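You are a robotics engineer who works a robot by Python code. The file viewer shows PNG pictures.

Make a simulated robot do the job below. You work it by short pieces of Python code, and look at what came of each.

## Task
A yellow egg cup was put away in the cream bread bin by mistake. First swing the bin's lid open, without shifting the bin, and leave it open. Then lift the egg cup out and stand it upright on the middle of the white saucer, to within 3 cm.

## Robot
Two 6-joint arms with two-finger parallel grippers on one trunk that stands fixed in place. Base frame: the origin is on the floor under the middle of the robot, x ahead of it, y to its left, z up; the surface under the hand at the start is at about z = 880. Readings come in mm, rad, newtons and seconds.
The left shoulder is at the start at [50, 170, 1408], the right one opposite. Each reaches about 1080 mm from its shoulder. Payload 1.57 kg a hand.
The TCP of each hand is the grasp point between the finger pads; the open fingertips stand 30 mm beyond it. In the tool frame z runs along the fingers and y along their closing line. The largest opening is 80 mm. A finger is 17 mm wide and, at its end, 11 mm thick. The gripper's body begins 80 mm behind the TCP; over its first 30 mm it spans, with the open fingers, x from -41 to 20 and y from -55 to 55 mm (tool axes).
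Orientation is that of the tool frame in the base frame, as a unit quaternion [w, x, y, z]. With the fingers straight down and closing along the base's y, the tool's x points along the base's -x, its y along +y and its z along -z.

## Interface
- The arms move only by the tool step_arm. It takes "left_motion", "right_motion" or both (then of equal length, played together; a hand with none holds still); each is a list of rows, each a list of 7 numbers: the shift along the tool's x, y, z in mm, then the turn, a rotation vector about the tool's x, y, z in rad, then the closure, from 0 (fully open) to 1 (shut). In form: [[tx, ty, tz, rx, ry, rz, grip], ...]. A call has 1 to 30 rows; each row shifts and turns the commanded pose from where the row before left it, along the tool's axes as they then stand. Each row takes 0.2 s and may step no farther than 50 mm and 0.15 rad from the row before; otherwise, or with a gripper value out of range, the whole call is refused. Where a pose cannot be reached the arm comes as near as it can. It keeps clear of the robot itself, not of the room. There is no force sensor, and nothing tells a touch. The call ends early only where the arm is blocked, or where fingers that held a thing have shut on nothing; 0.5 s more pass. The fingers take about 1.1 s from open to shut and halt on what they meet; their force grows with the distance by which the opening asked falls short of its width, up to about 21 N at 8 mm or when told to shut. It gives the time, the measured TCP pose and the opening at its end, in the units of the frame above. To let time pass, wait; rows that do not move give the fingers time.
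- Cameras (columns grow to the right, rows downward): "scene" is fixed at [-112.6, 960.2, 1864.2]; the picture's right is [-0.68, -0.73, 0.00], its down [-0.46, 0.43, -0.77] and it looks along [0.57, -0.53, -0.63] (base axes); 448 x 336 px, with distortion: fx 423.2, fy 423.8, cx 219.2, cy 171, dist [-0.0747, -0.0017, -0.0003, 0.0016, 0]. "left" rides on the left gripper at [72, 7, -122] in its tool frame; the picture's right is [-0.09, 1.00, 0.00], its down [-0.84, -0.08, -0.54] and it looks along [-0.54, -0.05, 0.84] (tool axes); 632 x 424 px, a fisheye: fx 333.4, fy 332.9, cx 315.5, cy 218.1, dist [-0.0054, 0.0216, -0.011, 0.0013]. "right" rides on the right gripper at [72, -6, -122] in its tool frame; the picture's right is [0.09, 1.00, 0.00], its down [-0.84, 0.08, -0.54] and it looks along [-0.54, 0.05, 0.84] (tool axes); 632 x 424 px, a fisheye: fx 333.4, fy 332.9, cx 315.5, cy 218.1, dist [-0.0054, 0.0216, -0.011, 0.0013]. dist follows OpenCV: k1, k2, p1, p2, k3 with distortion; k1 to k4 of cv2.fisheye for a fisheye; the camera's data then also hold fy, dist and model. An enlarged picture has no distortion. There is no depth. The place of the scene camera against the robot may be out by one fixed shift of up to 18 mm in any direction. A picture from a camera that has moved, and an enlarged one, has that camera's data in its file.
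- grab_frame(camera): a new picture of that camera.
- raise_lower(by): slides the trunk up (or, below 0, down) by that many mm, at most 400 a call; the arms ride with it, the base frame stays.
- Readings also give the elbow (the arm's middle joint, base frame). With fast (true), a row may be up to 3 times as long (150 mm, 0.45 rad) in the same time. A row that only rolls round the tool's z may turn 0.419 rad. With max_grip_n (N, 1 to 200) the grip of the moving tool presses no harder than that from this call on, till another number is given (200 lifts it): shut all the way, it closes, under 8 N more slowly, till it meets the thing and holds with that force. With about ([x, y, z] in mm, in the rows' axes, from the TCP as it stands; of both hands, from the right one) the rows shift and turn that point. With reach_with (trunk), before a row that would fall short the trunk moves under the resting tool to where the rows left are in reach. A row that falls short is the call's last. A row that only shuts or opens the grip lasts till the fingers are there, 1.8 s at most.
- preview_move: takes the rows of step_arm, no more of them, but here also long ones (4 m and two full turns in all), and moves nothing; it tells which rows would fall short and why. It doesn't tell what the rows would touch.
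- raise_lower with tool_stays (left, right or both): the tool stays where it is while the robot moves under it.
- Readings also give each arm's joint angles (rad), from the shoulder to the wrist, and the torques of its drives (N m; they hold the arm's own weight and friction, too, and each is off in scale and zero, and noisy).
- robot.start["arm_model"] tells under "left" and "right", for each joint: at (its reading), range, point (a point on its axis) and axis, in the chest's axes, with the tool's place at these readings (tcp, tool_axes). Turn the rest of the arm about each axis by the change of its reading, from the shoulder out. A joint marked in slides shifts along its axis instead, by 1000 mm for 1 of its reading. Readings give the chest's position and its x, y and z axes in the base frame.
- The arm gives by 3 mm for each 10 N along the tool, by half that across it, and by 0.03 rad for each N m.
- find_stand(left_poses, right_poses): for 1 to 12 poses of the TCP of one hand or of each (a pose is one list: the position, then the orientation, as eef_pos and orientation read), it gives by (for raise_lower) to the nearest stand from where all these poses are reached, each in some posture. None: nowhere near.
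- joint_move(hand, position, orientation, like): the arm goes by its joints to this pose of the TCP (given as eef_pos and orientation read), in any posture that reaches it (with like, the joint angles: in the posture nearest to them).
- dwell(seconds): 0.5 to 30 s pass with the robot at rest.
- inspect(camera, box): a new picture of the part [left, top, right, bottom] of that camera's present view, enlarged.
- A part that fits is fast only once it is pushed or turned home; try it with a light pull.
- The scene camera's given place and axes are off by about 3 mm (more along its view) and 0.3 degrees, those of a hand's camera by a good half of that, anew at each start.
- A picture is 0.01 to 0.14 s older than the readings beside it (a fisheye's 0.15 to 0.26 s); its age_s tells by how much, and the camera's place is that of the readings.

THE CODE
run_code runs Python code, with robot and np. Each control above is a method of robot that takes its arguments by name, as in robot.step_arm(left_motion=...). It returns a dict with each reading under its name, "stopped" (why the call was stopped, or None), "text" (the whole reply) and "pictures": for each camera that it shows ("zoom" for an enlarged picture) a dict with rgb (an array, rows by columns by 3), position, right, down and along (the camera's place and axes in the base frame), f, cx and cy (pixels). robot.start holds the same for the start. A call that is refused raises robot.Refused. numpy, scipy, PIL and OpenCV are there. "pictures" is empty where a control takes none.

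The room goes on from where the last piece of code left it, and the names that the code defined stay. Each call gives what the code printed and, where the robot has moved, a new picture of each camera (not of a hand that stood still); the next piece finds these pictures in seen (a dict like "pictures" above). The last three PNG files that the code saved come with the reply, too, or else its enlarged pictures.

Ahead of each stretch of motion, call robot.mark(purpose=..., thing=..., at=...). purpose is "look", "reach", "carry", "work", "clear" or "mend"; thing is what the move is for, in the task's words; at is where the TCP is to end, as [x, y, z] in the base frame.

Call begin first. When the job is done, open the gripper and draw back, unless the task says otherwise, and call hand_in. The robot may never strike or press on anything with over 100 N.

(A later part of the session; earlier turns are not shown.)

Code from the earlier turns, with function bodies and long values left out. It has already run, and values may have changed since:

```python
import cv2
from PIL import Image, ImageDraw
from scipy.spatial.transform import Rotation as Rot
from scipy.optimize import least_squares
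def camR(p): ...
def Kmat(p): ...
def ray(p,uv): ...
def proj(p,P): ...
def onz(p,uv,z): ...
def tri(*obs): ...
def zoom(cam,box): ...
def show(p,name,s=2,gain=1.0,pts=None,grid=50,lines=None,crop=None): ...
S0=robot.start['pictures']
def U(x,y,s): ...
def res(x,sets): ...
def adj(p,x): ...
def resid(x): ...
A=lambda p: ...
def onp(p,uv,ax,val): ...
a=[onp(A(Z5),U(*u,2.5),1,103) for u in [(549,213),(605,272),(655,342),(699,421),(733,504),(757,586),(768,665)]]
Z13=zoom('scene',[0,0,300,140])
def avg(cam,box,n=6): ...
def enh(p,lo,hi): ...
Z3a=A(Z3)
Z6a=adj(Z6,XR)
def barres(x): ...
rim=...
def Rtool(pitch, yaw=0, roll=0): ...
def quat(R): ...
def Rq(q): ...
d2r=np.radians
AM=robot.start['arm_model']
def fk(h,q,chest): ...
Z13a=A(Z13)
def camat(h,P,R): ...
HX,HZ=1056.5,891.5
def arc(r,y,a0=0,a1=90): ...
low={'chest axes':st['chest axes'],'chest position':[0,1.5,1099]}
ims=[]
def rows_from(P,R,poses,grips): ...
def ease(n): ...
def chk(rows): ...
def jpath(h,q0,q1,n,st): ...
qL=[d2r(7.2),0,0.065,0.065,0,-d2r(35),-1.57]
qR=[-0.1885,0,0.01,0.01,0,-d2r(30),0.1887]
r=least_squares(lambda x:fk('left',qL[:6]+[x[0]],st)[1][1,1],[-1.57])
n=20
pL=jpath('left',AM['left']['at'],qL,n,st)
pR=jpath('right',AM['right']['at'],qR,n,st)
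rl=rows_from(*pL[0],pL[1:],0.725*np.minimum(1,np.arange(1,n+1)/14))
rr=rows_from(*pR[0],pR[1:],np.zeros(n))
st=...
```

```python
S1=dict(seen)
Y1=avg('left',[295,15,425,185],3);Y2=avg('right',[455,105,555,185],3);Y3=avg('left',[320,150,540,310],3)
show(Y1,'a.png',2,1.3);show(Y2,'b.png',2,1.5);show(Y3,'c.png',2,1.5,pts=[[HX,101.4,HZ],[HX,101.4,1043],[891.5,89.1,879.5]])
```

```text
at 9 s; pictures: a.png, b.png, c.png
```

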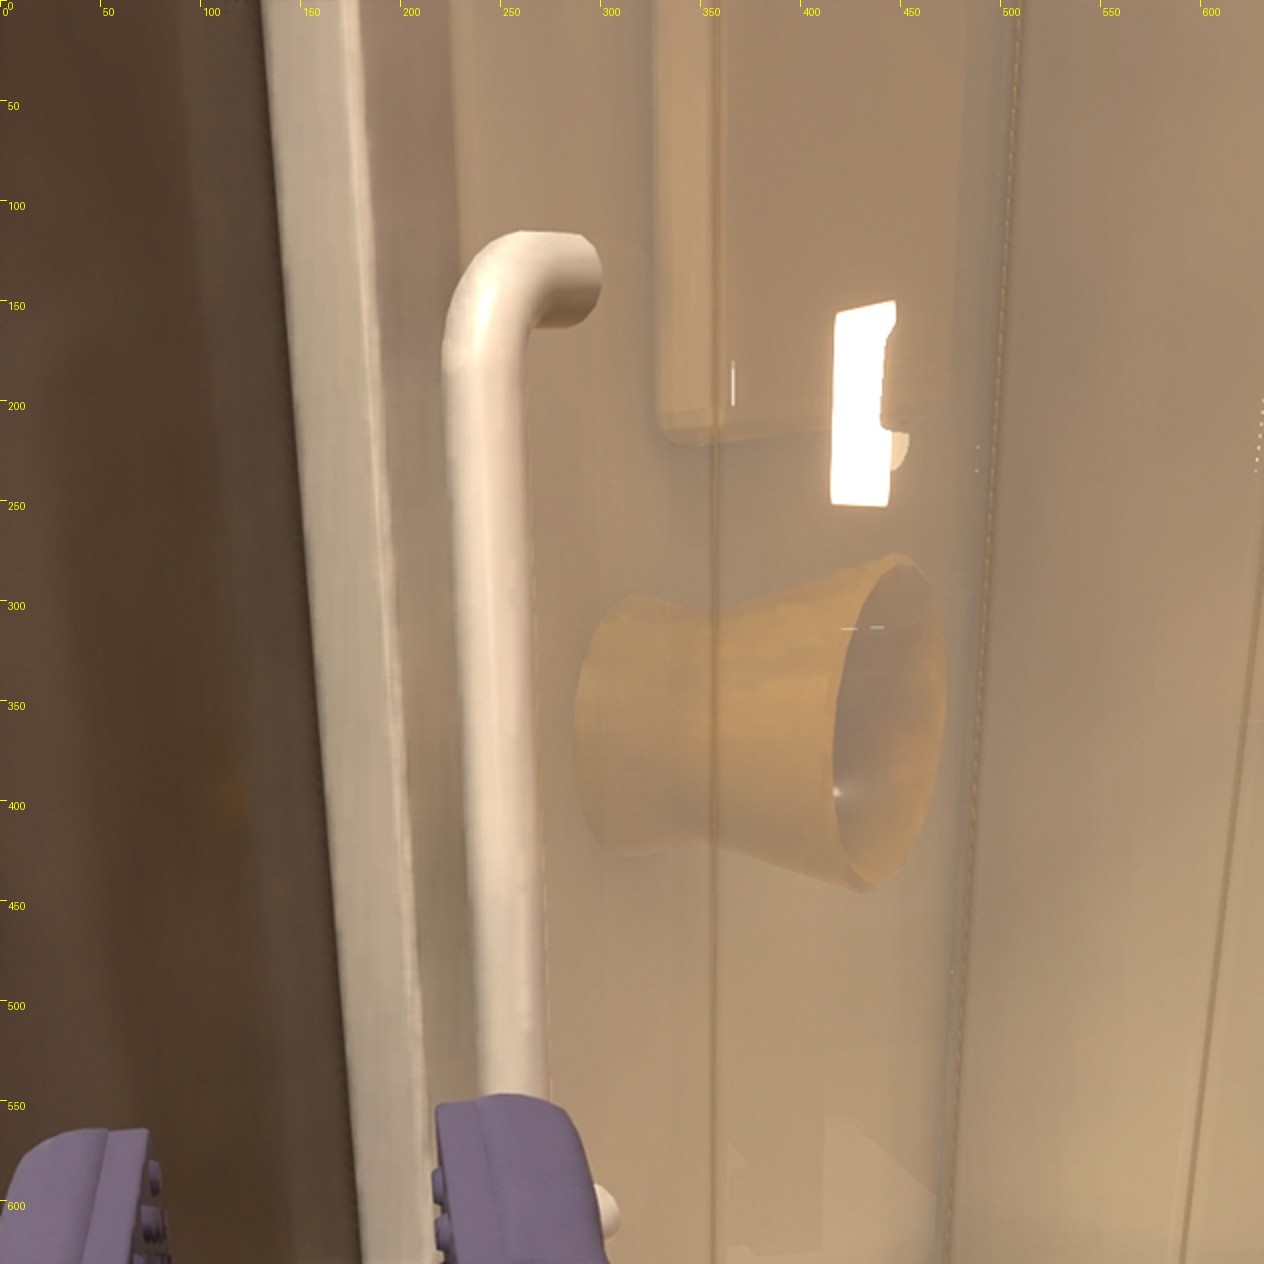

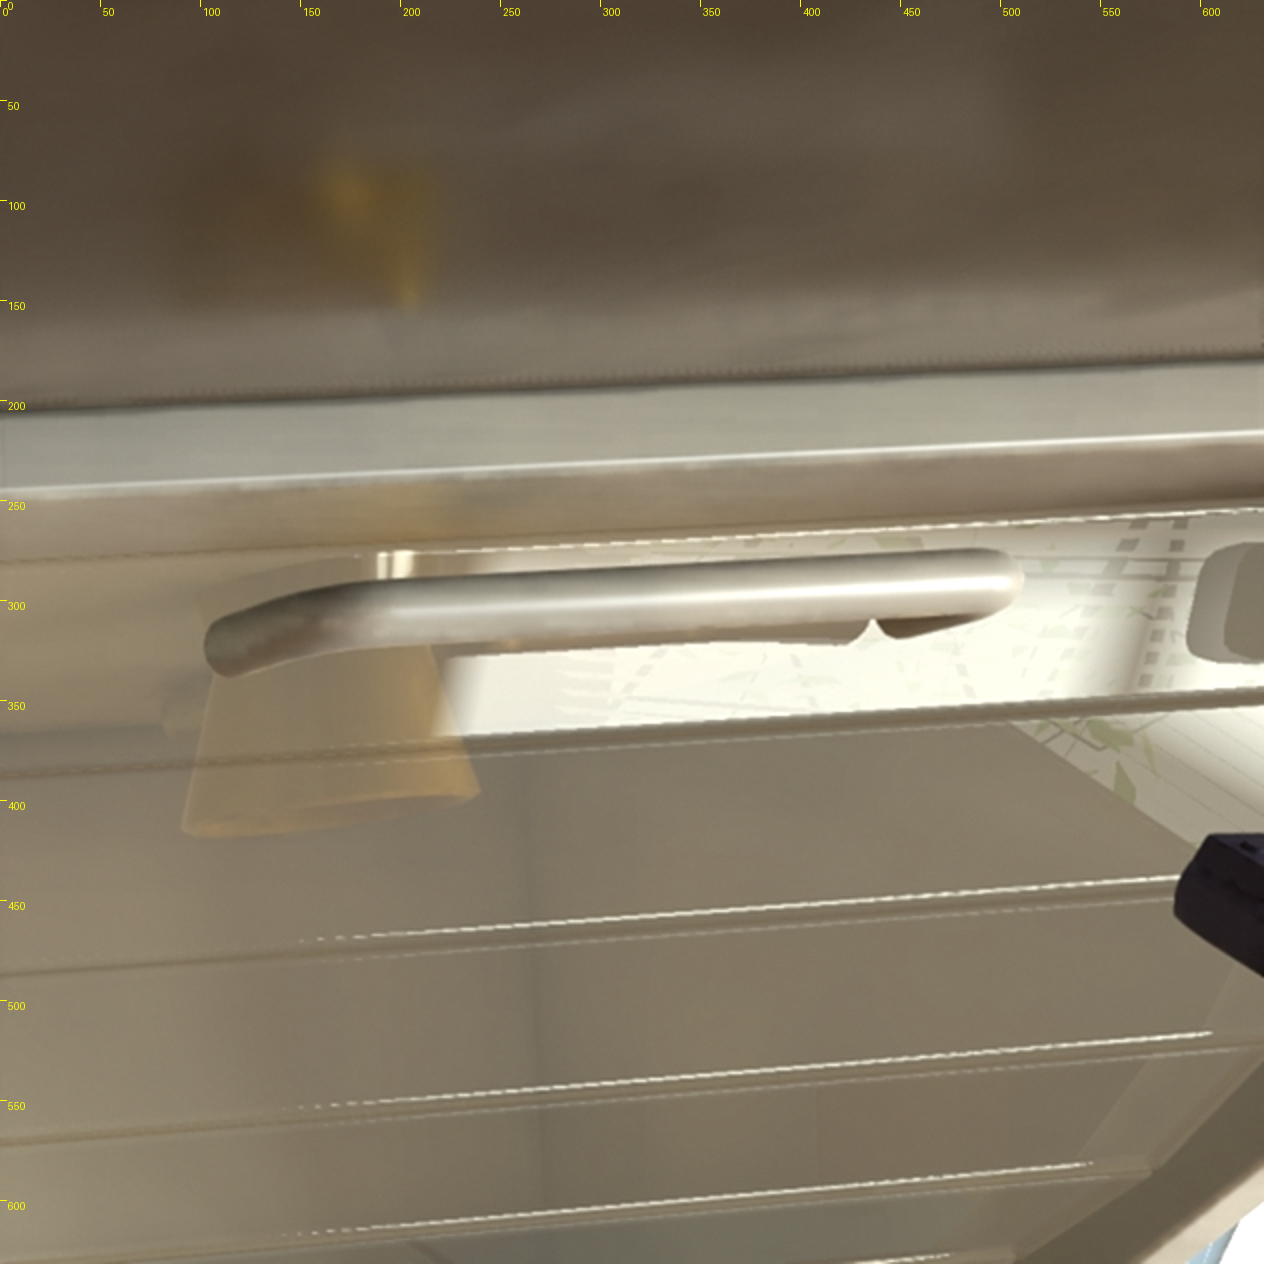

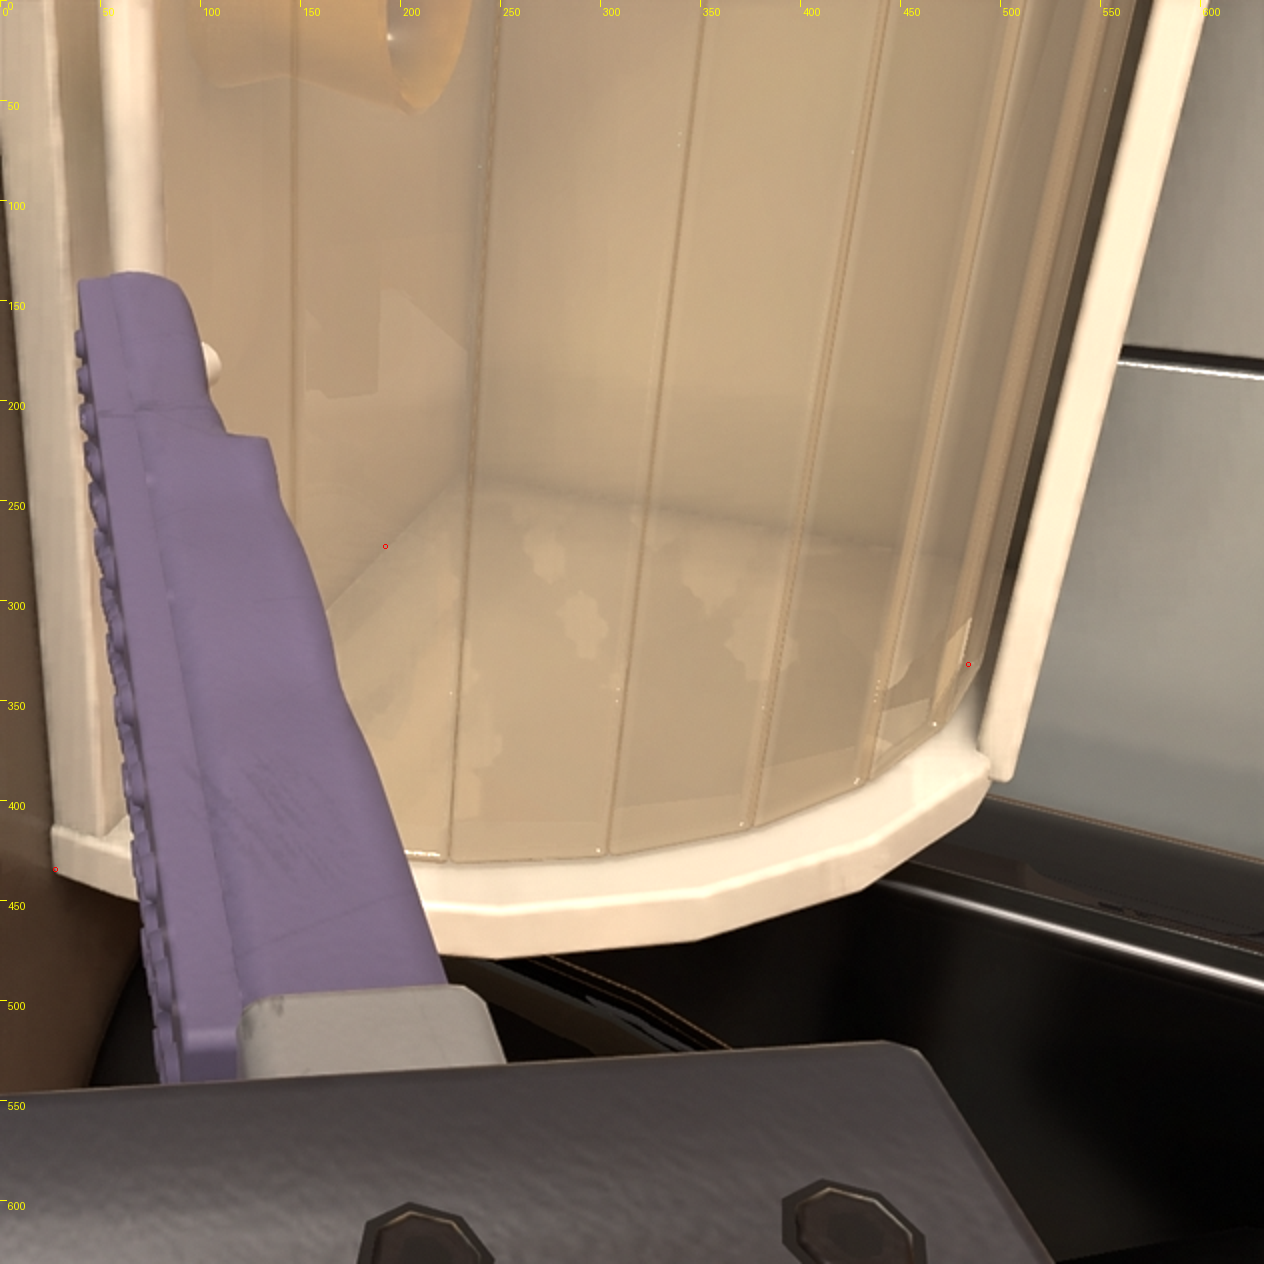

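```python
def lineY(obs,x0=(885,915)):
    def f(x):
        r=[]
        for p,us in obs:
            for u in us:
                o,d=ray(p,u);n=np.cross(d,[0,1,0]);n/=np.linalg.norm(n);r.append(n@(np.array([x[0],0,x[1]])-o))
        return r
    r=least_squares(f,x0);return r.x,r.fun
print('bar',lineY([(Z3a,[U(620,652,3),U(780,561,3),U(940,472,3)]),(Z6a,[U(60,172,2),U(280,186,2)]),(Y1,[U(485,400,2),U(499,750,2),U(513,1080,2)]),(Y2,[U(420,611,2),U(930,585,2)])]))
print('bar dia',np.linalg.norm(onp(Y1,U(443,400,2),2,913)-onp(Y1,U(527,400,2),2,913))*np.sin(np.arctan2(Y1['position'][2]-913,884-Y1['position'][0])))
print('sill top',lineY([(Z3a,[U(1200,385,3),U(200,927,3)]),(Z6a,[U(400,181,2)]),(Y1,[U(356,100,2),U(415,1000,2)]),(Y2,[U(100,486,2),U(1200,435,2)])]))
rimL=[U(*u,2) for u in [(897,553),(930,590),(946,690),(930,800),(895,870),(865,892),(835,840),(826,750),(840,640),(865,580)]]
r=least_squares(res,[961,274,935,23],args=([(Z3a,rim),(Y1,rimL)],));print('rim',r.x,r.fun)
print(tri((Y1,U(884,723,2)),(Y2,U(331,814,2)),(Z3a,U(528,314,3))))
print('foot',tri((Y1,U(566,281,2)),(Z3a,U(458,643,3))),tri((Y2,U(226,648,2)),(Z3a,U(931,396,3))))
```

```text
bar (array([882.269, 915.031]), array([ 1.627,  0.458, -0.384, -0.865, -0.146, -0.4  , -0.214, -0.119,  0.208, -0.189]))
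bar dia 10.052942547706953
sill top (array([894.409, 891.17 ]), array([-0.087,  1.76 , -0.613, -0.683, -0.642,  0.315, -0.039]))
rim [959.854 275.251 936.061  23.383] [ 0.067  0.622 -0.123 -0.607  0.159  0.65  -0.667 -1.049  0.259 -0.57   0.557  0.229 -0.764  0.543 -0.274 -0.074  0.629  0.415]
(array([959.915, 275.468, 935.518]), [0.3, 0.3, 0.5])
foot (array([904.695, 335.219, 914.35 ]), [0.1, 0.1]) (array([904.243, 215.59 , 914.856]), [0.3, 0.3])
at 9 s; pictures: none, as the robot has not moved
```

```python
def cur(st): return np.array(st['left_eef_pos']),Rq(st['left_orientation'])
P,R=cur(st)
for s,u in ((-1,U(148,1130,2)),(1,U(435,1105,2))):
    o,d=ray(Y1,u);o=R.T@(o-P);d=R.T@d;print(o+d*(30-o[2])/d[2])
print(P-220*R[:,2],fk('left',st['left_joint angles'],st)[0])
SH=np.array([49.8,169.5]);ZW=1100.0
def pose(C,d,roll=None,zw=None):
    zw=ZW if zw is None else zw
    C=np.array(C,float);pitch=np.arcsin((zw-C[2])/(220+d));yaw=np.arctan2(C[1]-SH[1],C[0]-SH[0])
    R=Rtool(pitch,yaw,0)
    if roll is None: roll=np.arctan2(R[1,1],R[1,0])
    R=Rtool(pitch,yaw,roll);return C-d*R[:,2],R
def bez(pts,s):
    pts=[np.array(p,float) for p in pts]
    while len(pts)>1: pts=[a+(b-a)*s for a,b in zip(pts,pts[1:])]
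    return pts[0]
BAR=np.array([882.3,275.2,915.0]);D=22
Pg,Rg=pose(BAR,D);print(Pg,Rg)
C0=P+D*R[:,2];print(pose(C0,D),P,R)
E=BAR-16*Rg[:,2]-0.5*Rg[:,1]
n=9
ps=[pose(bez([C0,C0+[40,5,0],E-30*Rg[:,2],E],s),D) for s in ease(n)]
rl=rows_from(P,R,ps,[0.775]*n);chk(rl);print(robot.preview_move(left_motion=rl)['text'])
```

```text
[  8.971 -12.158  30.   ]
[ 8.977 11.197 30.   ]
[ 576.26   236.052 1100.223] [755.575 258.719 973.957]
[868.23  273.414 931.818] [[-0.052  0.767  0.64 ]
 [ 0.997 -0.     0.081]
 [ 0.062  0.642 -0.764]]
(array([754.979, 259.452, 974.08 ]), array([[-0.085,  0.575,  0.813],
       [ 0.995, -0.   ,  0.104],
       [ 0.06 ,  0.818, -0.572]])) [755.  259.4 974.1] [[-0.088  0.576  0.812]
 [ 0.994  0.002  0.106]
 [ 0.059  0.817 -0.573]]
9 max 18.49475770524912 0.04126411092383564
every row is in reach
at 9 s; pictures: scene
```

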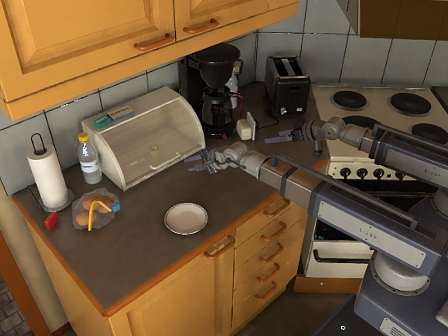

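```python
E=BAR-0.5*Rg[:,1]
n=12
ps=[pose(bez([C0,C0+[50,6,0],E-50*Rg[:,2],E-30*Rg[:,2],E],s),D) for s in ease(n)]
for p_,R_ in ps[-6:]: print(R_.T@(BAR-p_))
rl=rows_from(P,R,ps,[0.775]*n);chk(rl)
robot.mark(purpose='reach',thing="bread bin's lid",at=[float(v) for v in ps[-1][0]])
st=robot.step_arm(left_motion=rl);print(st['text']);CMD=ps[-1];print(CMD[0])
P,R=cur(st);print('bar in tool',R.T@(BAR-P))
Y1=zoom('left',[255,90,385,230]);Y2=zoom('right',[465,105,565,185])
show(Y1,'a.png',1.5,1.3);show(Y2,'b.png',1.5,1.5)
```

```text
[-0.297 -2.842 61.523]
[-0.216 -1.889 49.997]
[-0.109 -0.651 39.498]
[-0.031  0.191 30.596]
[-0.003  0.479 24.343]
[ 0.     0.5   21.999]
12 max 15.599744758282798 0.043479905391237195
t: 11.6
left_eef_pos: [867.5, 274.3, 931.4]
left_orientation: [0.214, 0.656, 0.673, 0.267]
left_width: 17.8
left_joint angles: [0.127, 0.0, 0.148, 0.134, 0.003, -0.871, -1.674]
left_joint torques: [0.44, -0.06, -0.08, 0.01, 0.06, 0.51, -0.03]
left_elbow: [628.4, 243.9, 1100.9]
right_eef_pos: [650.6, -55.4, 990.4]
right_orientation: [0.492, 0.001, 0.866, 0.092]
right_width: 80.0
right_joint angles: [-0.19, 0.0, 0.002, 0.017, -0.009, -0.524, 0.195]
right_joint torques: [-0.04, -0.16, 0.35, -0.11, 0.02, 0.79, -0.01]
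right_elbow: [365.4, -111.0, 1100.1]
left joints allow a turn about the tool's z of: [1.222, -4.538]
trunk travel left (down, up): [-605.0, 365.0]
chest position: [-0.0, 0.0, 1099.0]
chest axes: [[1.0, 0.0, -0.0005], [0.0, 1.0, -0.0002], [0.0005, 0.0002, 1.0]]
[867.881 273.417 931.527]
bar in tool [-0.835  0.875 22.076]
at 12 s; pictures: scene, left, a.png, b.png
```

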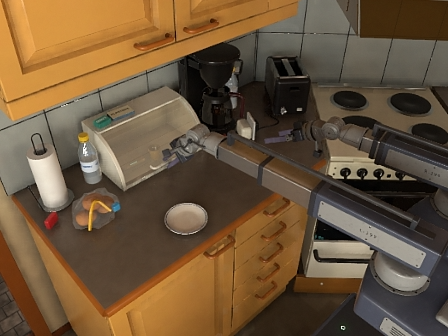

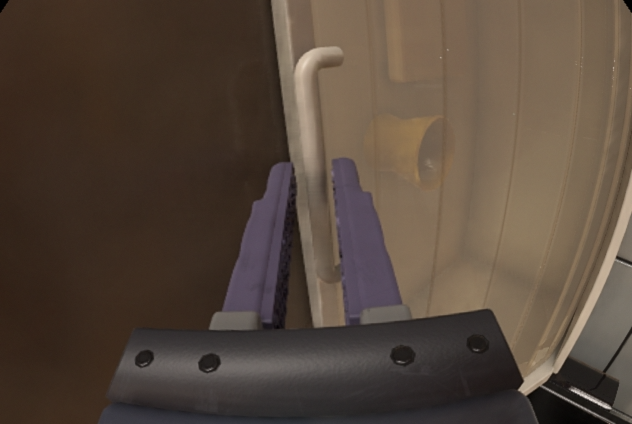

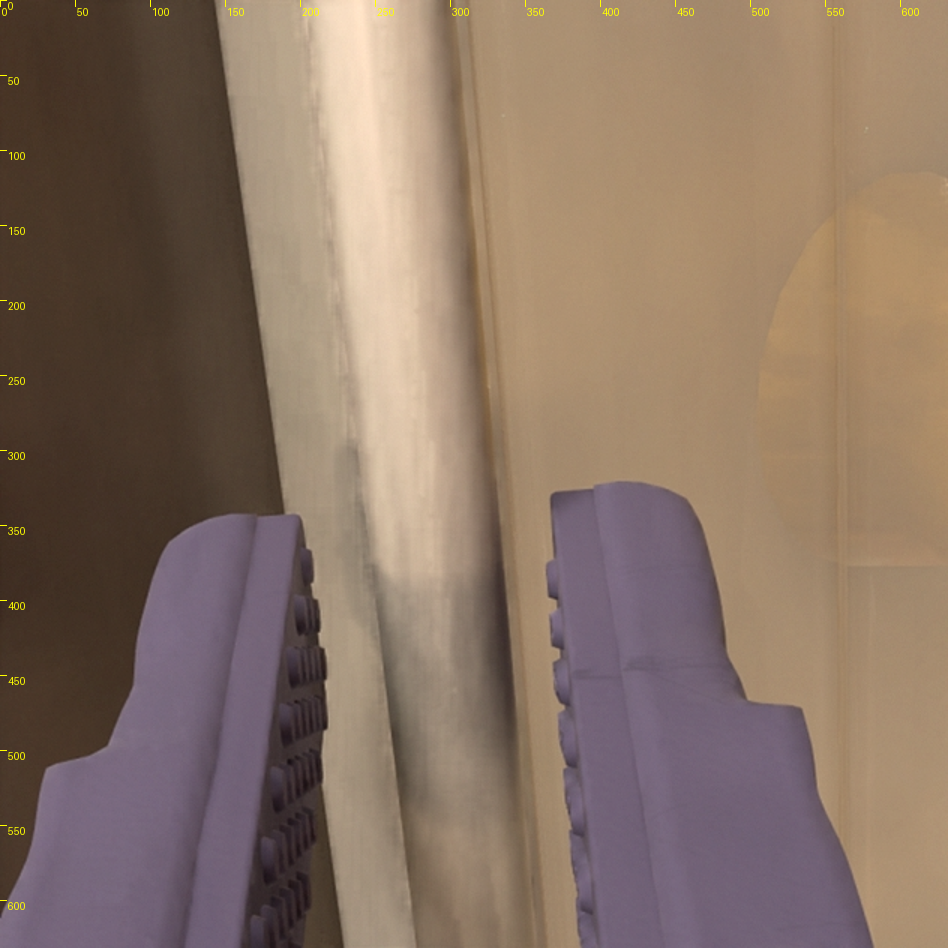

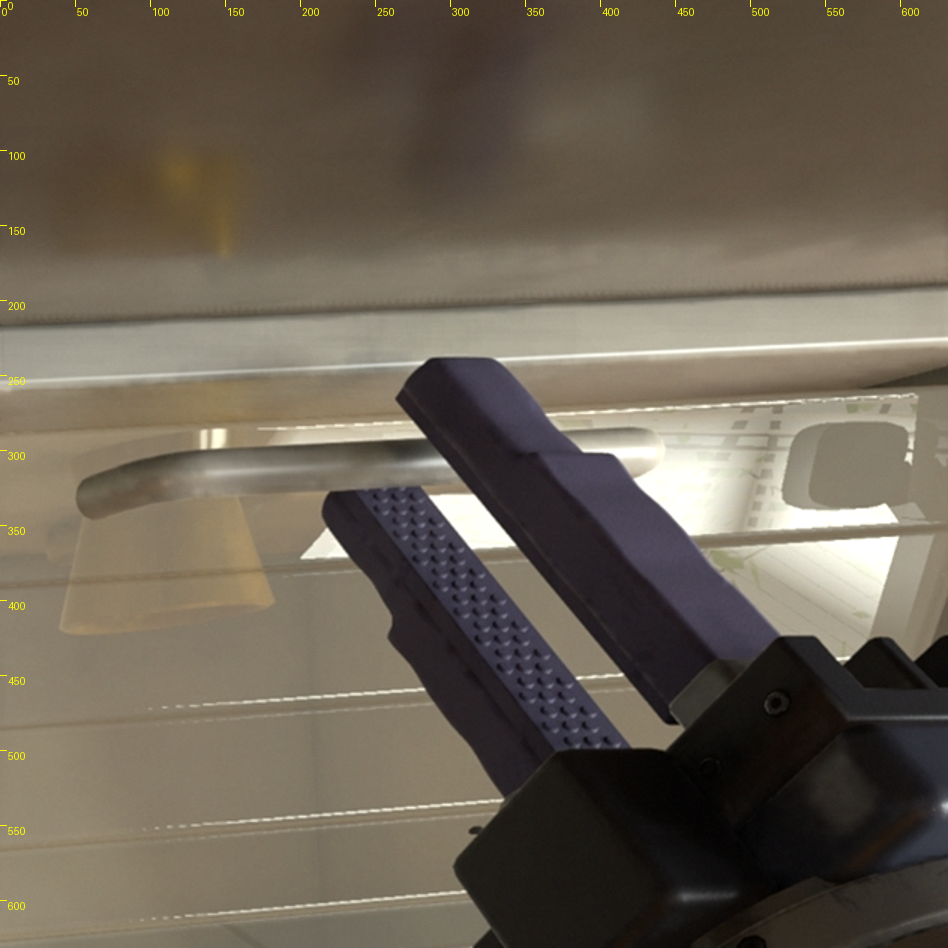

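```python
BOX=[75,110,150,195];REF=avg('scene',BOX,4)
def shift(a,b,c,h=14,m=14):
    x,y=int(c[0]),int(c[1]);g=lambda p:p['rgb'].astype(np.float32).mean(2)
    A_,B_=np.pad(g(a),40,mode='edge'),np.pad(g(b),40,mode='edge');x+=40;y+=40
    r=cv2.matchTemplate(B_[y-h-m:y+h+m,x-h-m:x+h+m],A_[y-h:y+h,x-h:x+h],cv2.TM_CCOEFF_NORMED);_,v,_,l=cv2.minMaxLoc(r)
    return l[0]-m,l[1]-m,round(v,2)
def binshift():
    b=avg('scene',BOX,2);print('bin shift px (0.7 mm each):',[shift(REF,b,U(*u,2.5)) for u in [(677,785),(251,112),(436,152)]])
binshift()
RB=np.hypot(HX-BAR[0],BAR[2]-HZ);A0=np.arctan2(BAR[2]-HZ,HX-BAR[0])
def bar(deg): a=A0+d2r(deg);return np.array([HX-RB*np.cos(a),BAR[1],HZ+RB*np.sin(a)])
def go(ps,g,pre=[],**k):
    global CMD,st
    rl=pre+rows_from(*CMD,ps,g if hasattr(g,'__len__') else [g]*len(ps));chk(rl)
    st=robot.step_arm(left_motion=rl,**k);CMD=ps[-1];P,R=cur(st)
    print('stopped',st['stopped'],'t',st['t'],'P',P,'err',P-CMD[0],Rot.from_matrix(CMD[1].T@R).as_rotvec(),'w',st['left_width'],'\nq',st['left_joint angles'],'tq',st['left_joint torques'])
robot.mark(purpose='work',thing="bread bin's lid",at=[float(v) for v in pose(bar(64),D)[0]])
go([pose(bar(a),D) for a in (1,2.5,4)],1.0,pre=[[0,0,0,0,0,0,1.0]],max_grip_n=10)
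binshift()
Y1=zoom('left',[255,90,385,230]);Y2=zoom('right',[465,105,565,185])
show(Y1,'a.png',1.5,1.3);show(Y2,'b.png',1.5,1.5)
```

```text
bin shift px (0.7 mm each): [(0, 0, 1.0), (0, 0, 1.0), (0, 0, 1.0)]
4 max 4.138088550921956 0.02810904843658994
stopped None t 13.8 P [868.2 274.2 941.9] err [-0.893  0.934 -0.913] [ 0.003 -0.002  0.002] w 9.6 
q [0.126, 0.0, 0.143, 0.129, 0.002, -0.798, -1.663] tq [-1.35, -0.09, 2.26, 2.21, -0.04, 1.39, -0.22]
bin shift px (0.7 mm each): [(0, 0, 1.0), (0, 0, 1.0), (0, 0, 1.0)]
at 14 s; pictures: scene, left, a.png, b.png
```

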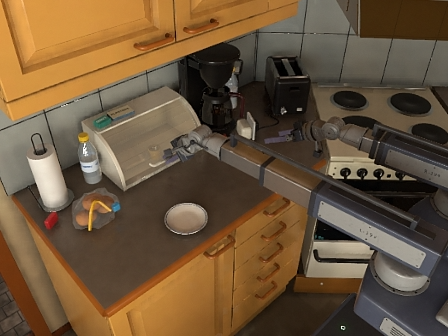

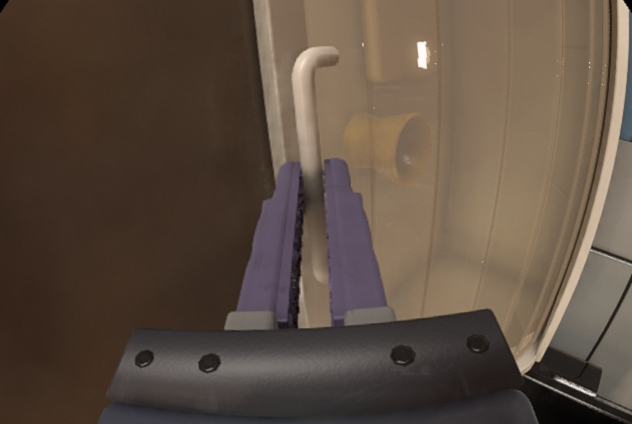

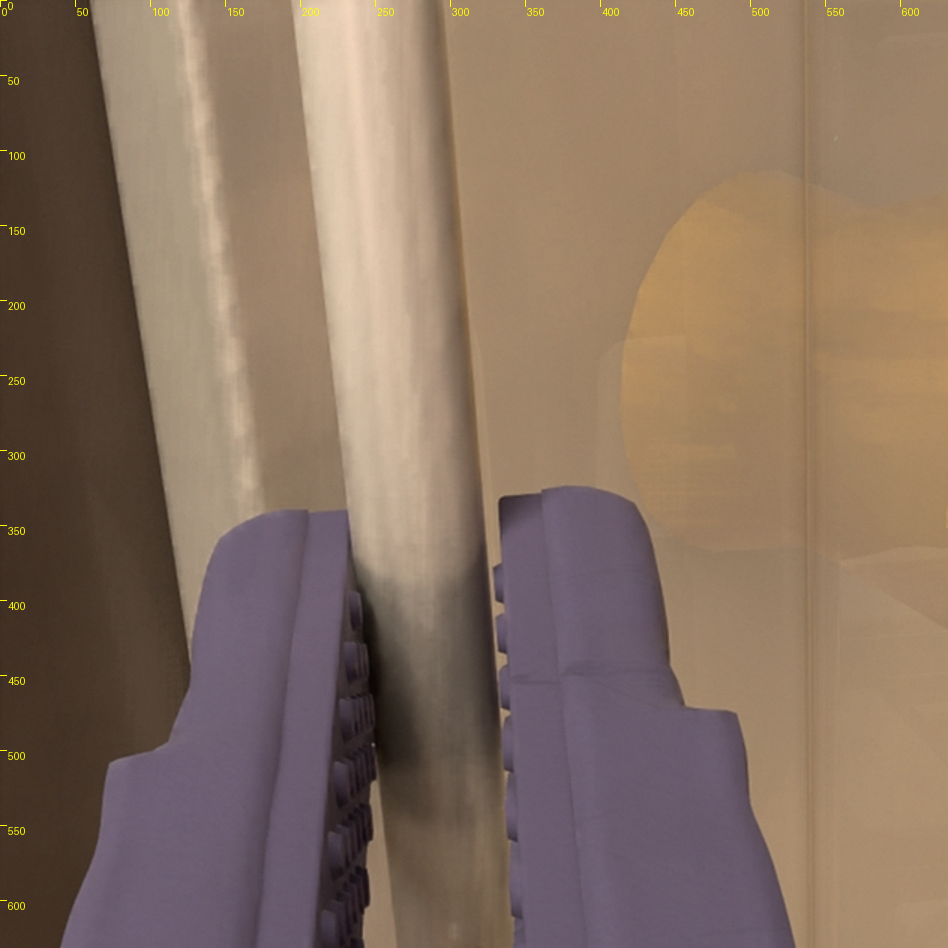

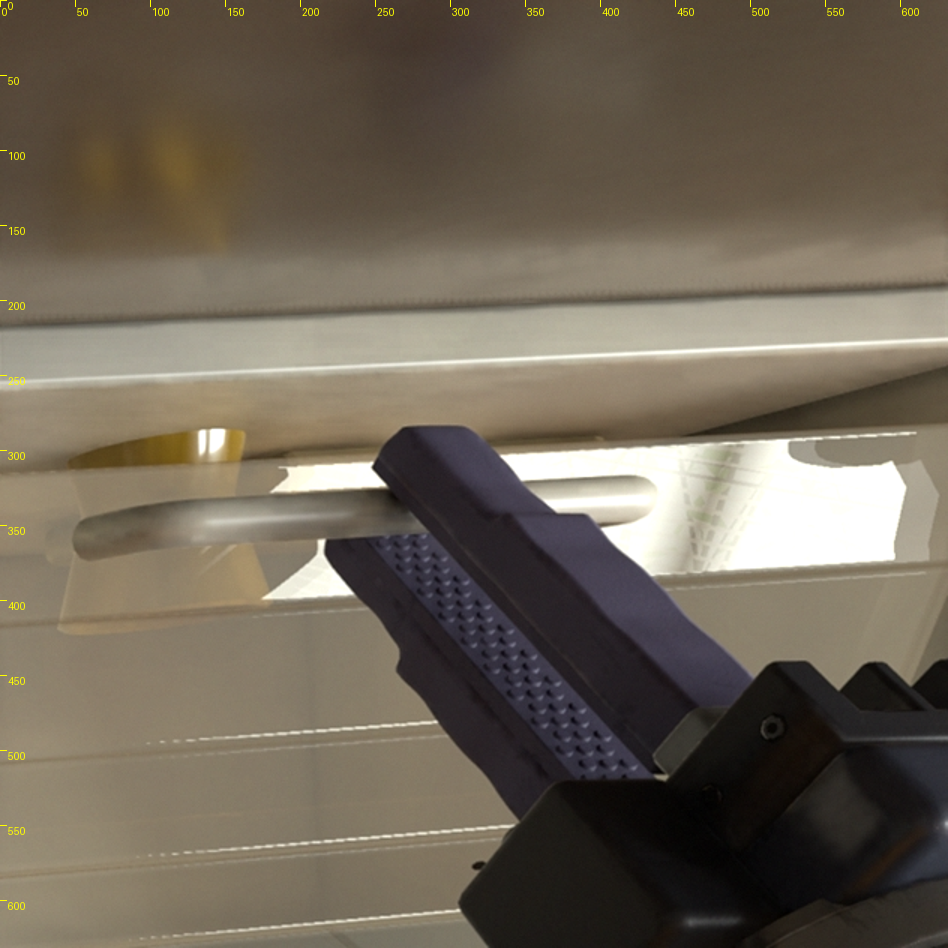

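```python
Y=A(avg('scene',[145,80,215,160],3))
show(Y,'a.png',2.5,1.4,pts=a)
Y=A(avg('scene',[125,130,200,186],3))
show(Y,'b.png',3,1.5,pts=[[904.7,335.1,914.3],[HX-153.5*np.cos(d2r(12.3)),335.1,HZ+153.5*np.sin(d2r(12.3))]])
```

```text
at 14 s; pictures: a.png, b.png
```

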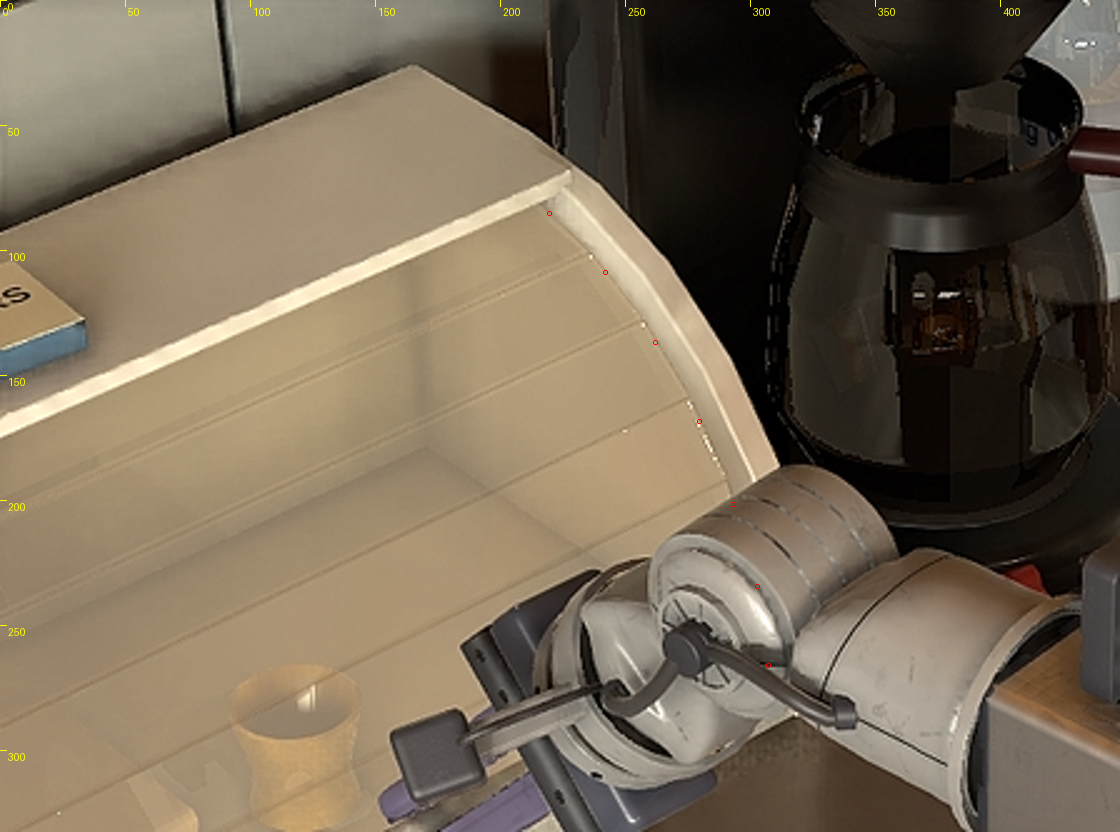

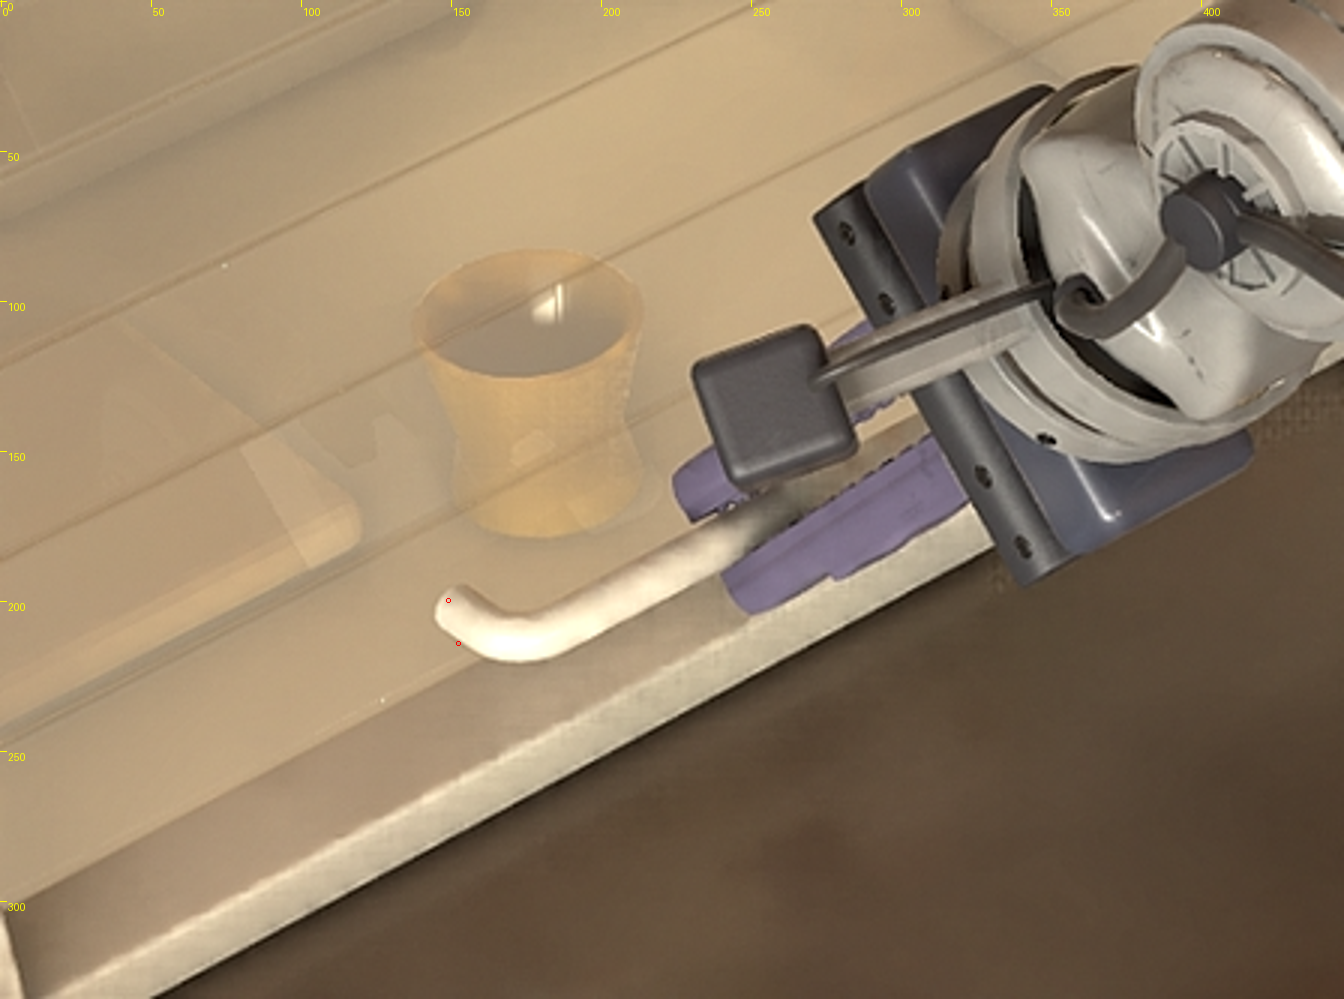

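```python
go([pose(bar(4+34*s),D) for s in ease(10)],1.0)
binshift()
Y1=zoom('left',[255,90,385,230]);Y=A(avg('scene',[70,75,220,195],3))
show(Y1,'a.png',1.5,1.3);show(Y,'b.png',3,1.4)
```

```text
10 max 14.06206363886224 0.06848775345542894
stopped None t 16.0 P [ 911.7  273.2 1022.2] err [-1.468  0.455 -2.588] [ 0.007 -0.004  0.002] w 9.6 
q [0.119, 0.0, 0.138, 0.124, 0.005, -0.354, -1.618] tq [-2.43, -0.07, 5.76, 5.77, 0.39, 2.34, 0.07]
bin shift px (0.7 mm each): [(0, 0, 0.97), (0, 0, 0.97), (0, 0, 0.97)]
at 16 s; pictures: scene, left, a.png, b.png
```

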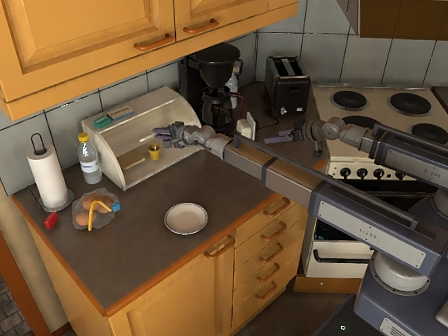

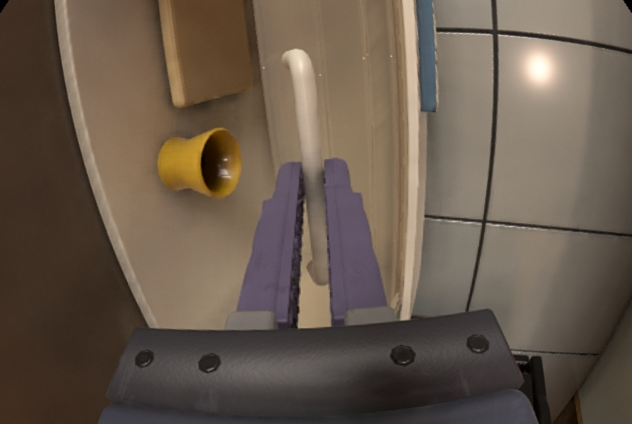

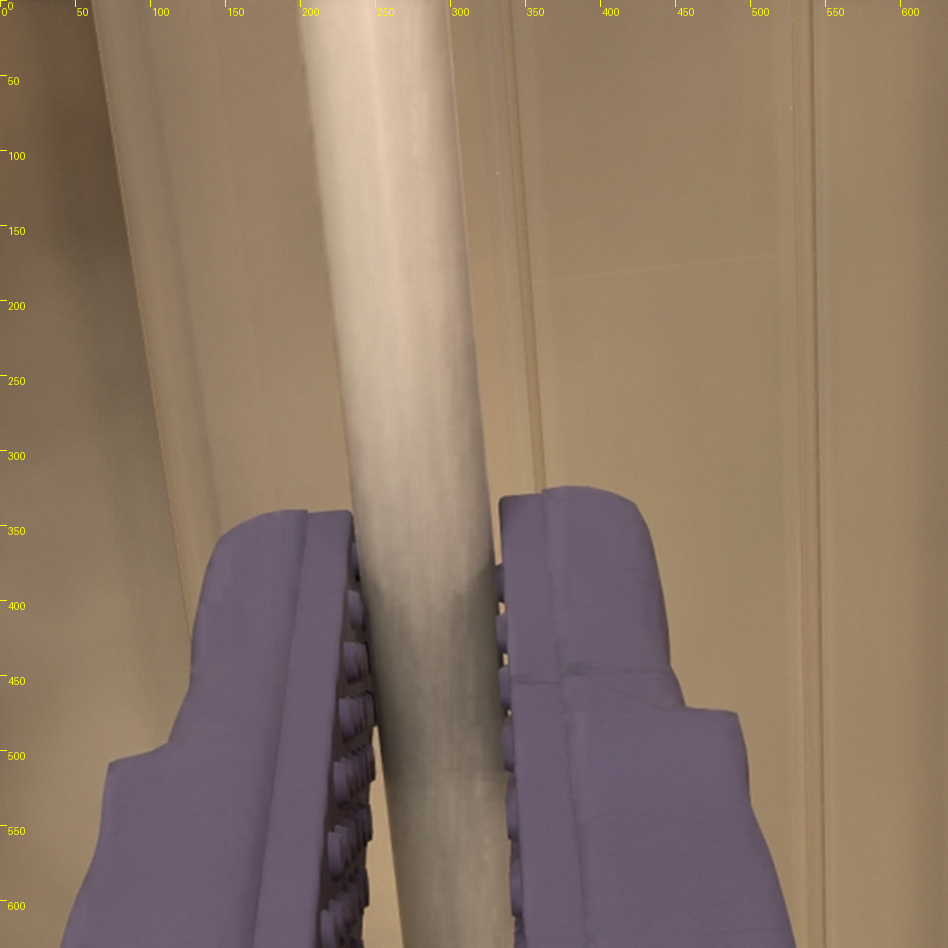

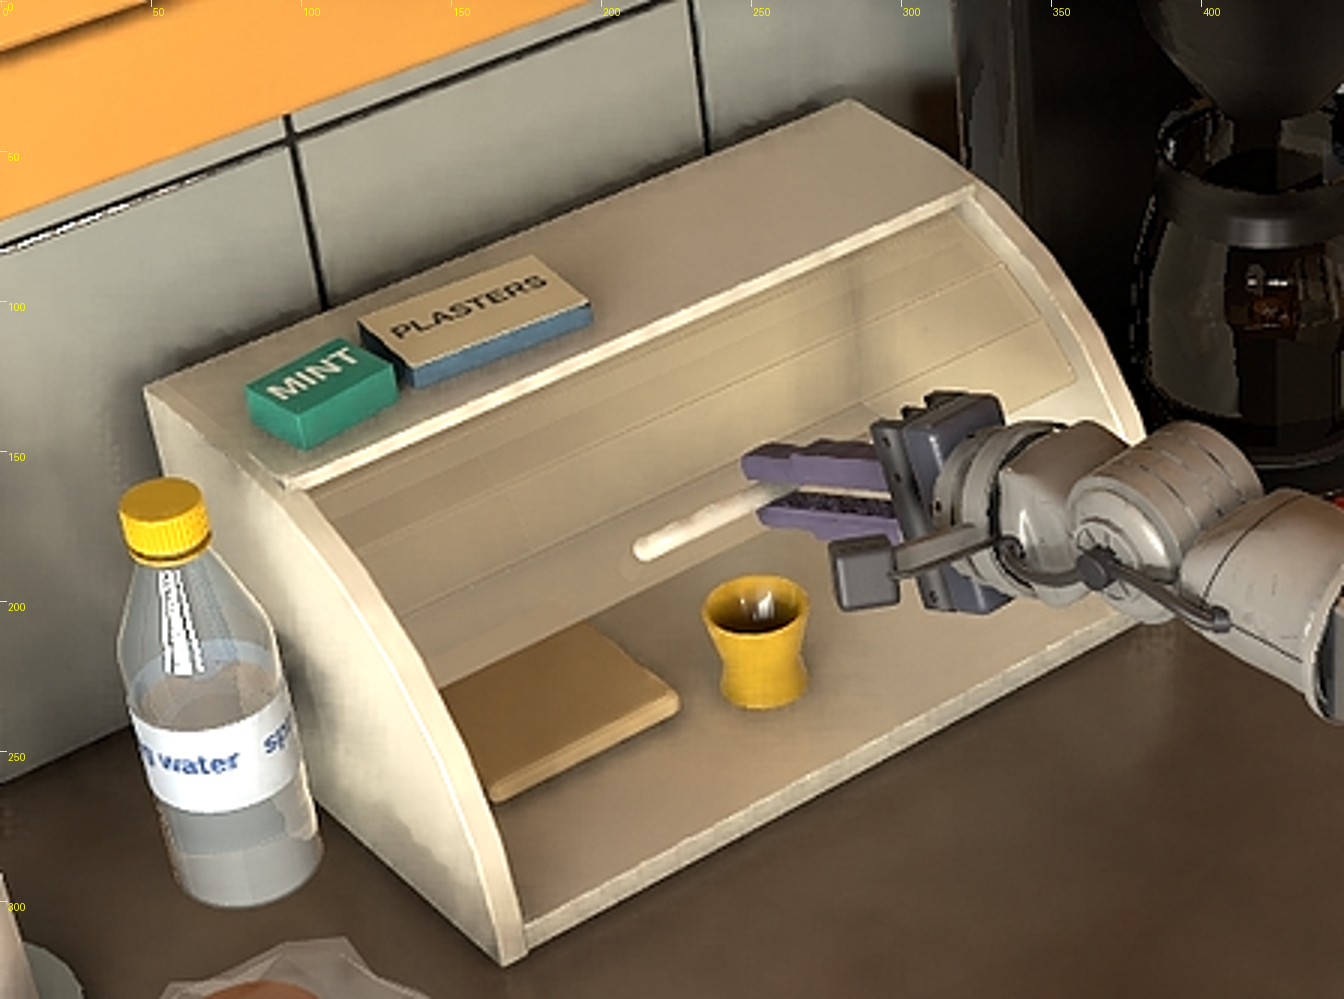

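```python
def subshift(a,b,c,h=16):
    x,y=int(c[0]),int(c[1]);g=lambda p:cv2.GaussianBlur(p['rgb'].astype(np.float32).mean(2),(0,0),1.0)
    A_,B_=g(a),g(b);dx,dy,_=shift(a,b,c)
    T=cv2.getRectSubPix(A_,(2*h,2*h),(x,y))
    def f(s):
        Q=cv2.getRectSubPix(B_,(2*h,2*h),(x+s[0],y+s[1]));return ((Q-Q.mean())/Q.std()-(T-T.mean())/T.std()).ravel().astype(float)
    from scipy.optimize import minimize
    r=minimize(lambda s:(f(s)**2).sum(),[dx+.1,dy+.1],method='Nelder-Mead',options=dict(initial_simplex=[[dx,dy],[dx+.5,dy],[dx,dy+.5]]));return r.x.round(2)
def binshift():
    b=avg('scene',BOX,3);print('bin shift px (0.7 mm each): front, back top, mint | cap, wall',[subshift(REF,b,U(*u,2.5)) for u in [(677,780),(251,112),(436,152),(270,260),(62,586)]])
binshift()
g=robot.grab_frame(camera='left');print(g['text'])
Y1=avg('left',[320,150,470,330],4);Y2=avg('right',[335,130,440,250],4);Y3=avg('right',[430,150,590,250],4)
show(enh(Y1,50,180),'a.png',2);show(enh(Y2,0,140),'b.png',2);show(enh(Y3,30,170),'c.png',2)
```

```text
bin shift px (0.7 mm each): front, back top, mint | cap, wall [array([-0.28, -0.4 ]), array([-0.26, -0.3 ]), array([ 0.04, -0.15]), array([-0., -0.]), array([0.01, 0.  ])]
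taken
at 16 s; pictures: a.png, b.png, c.png
```

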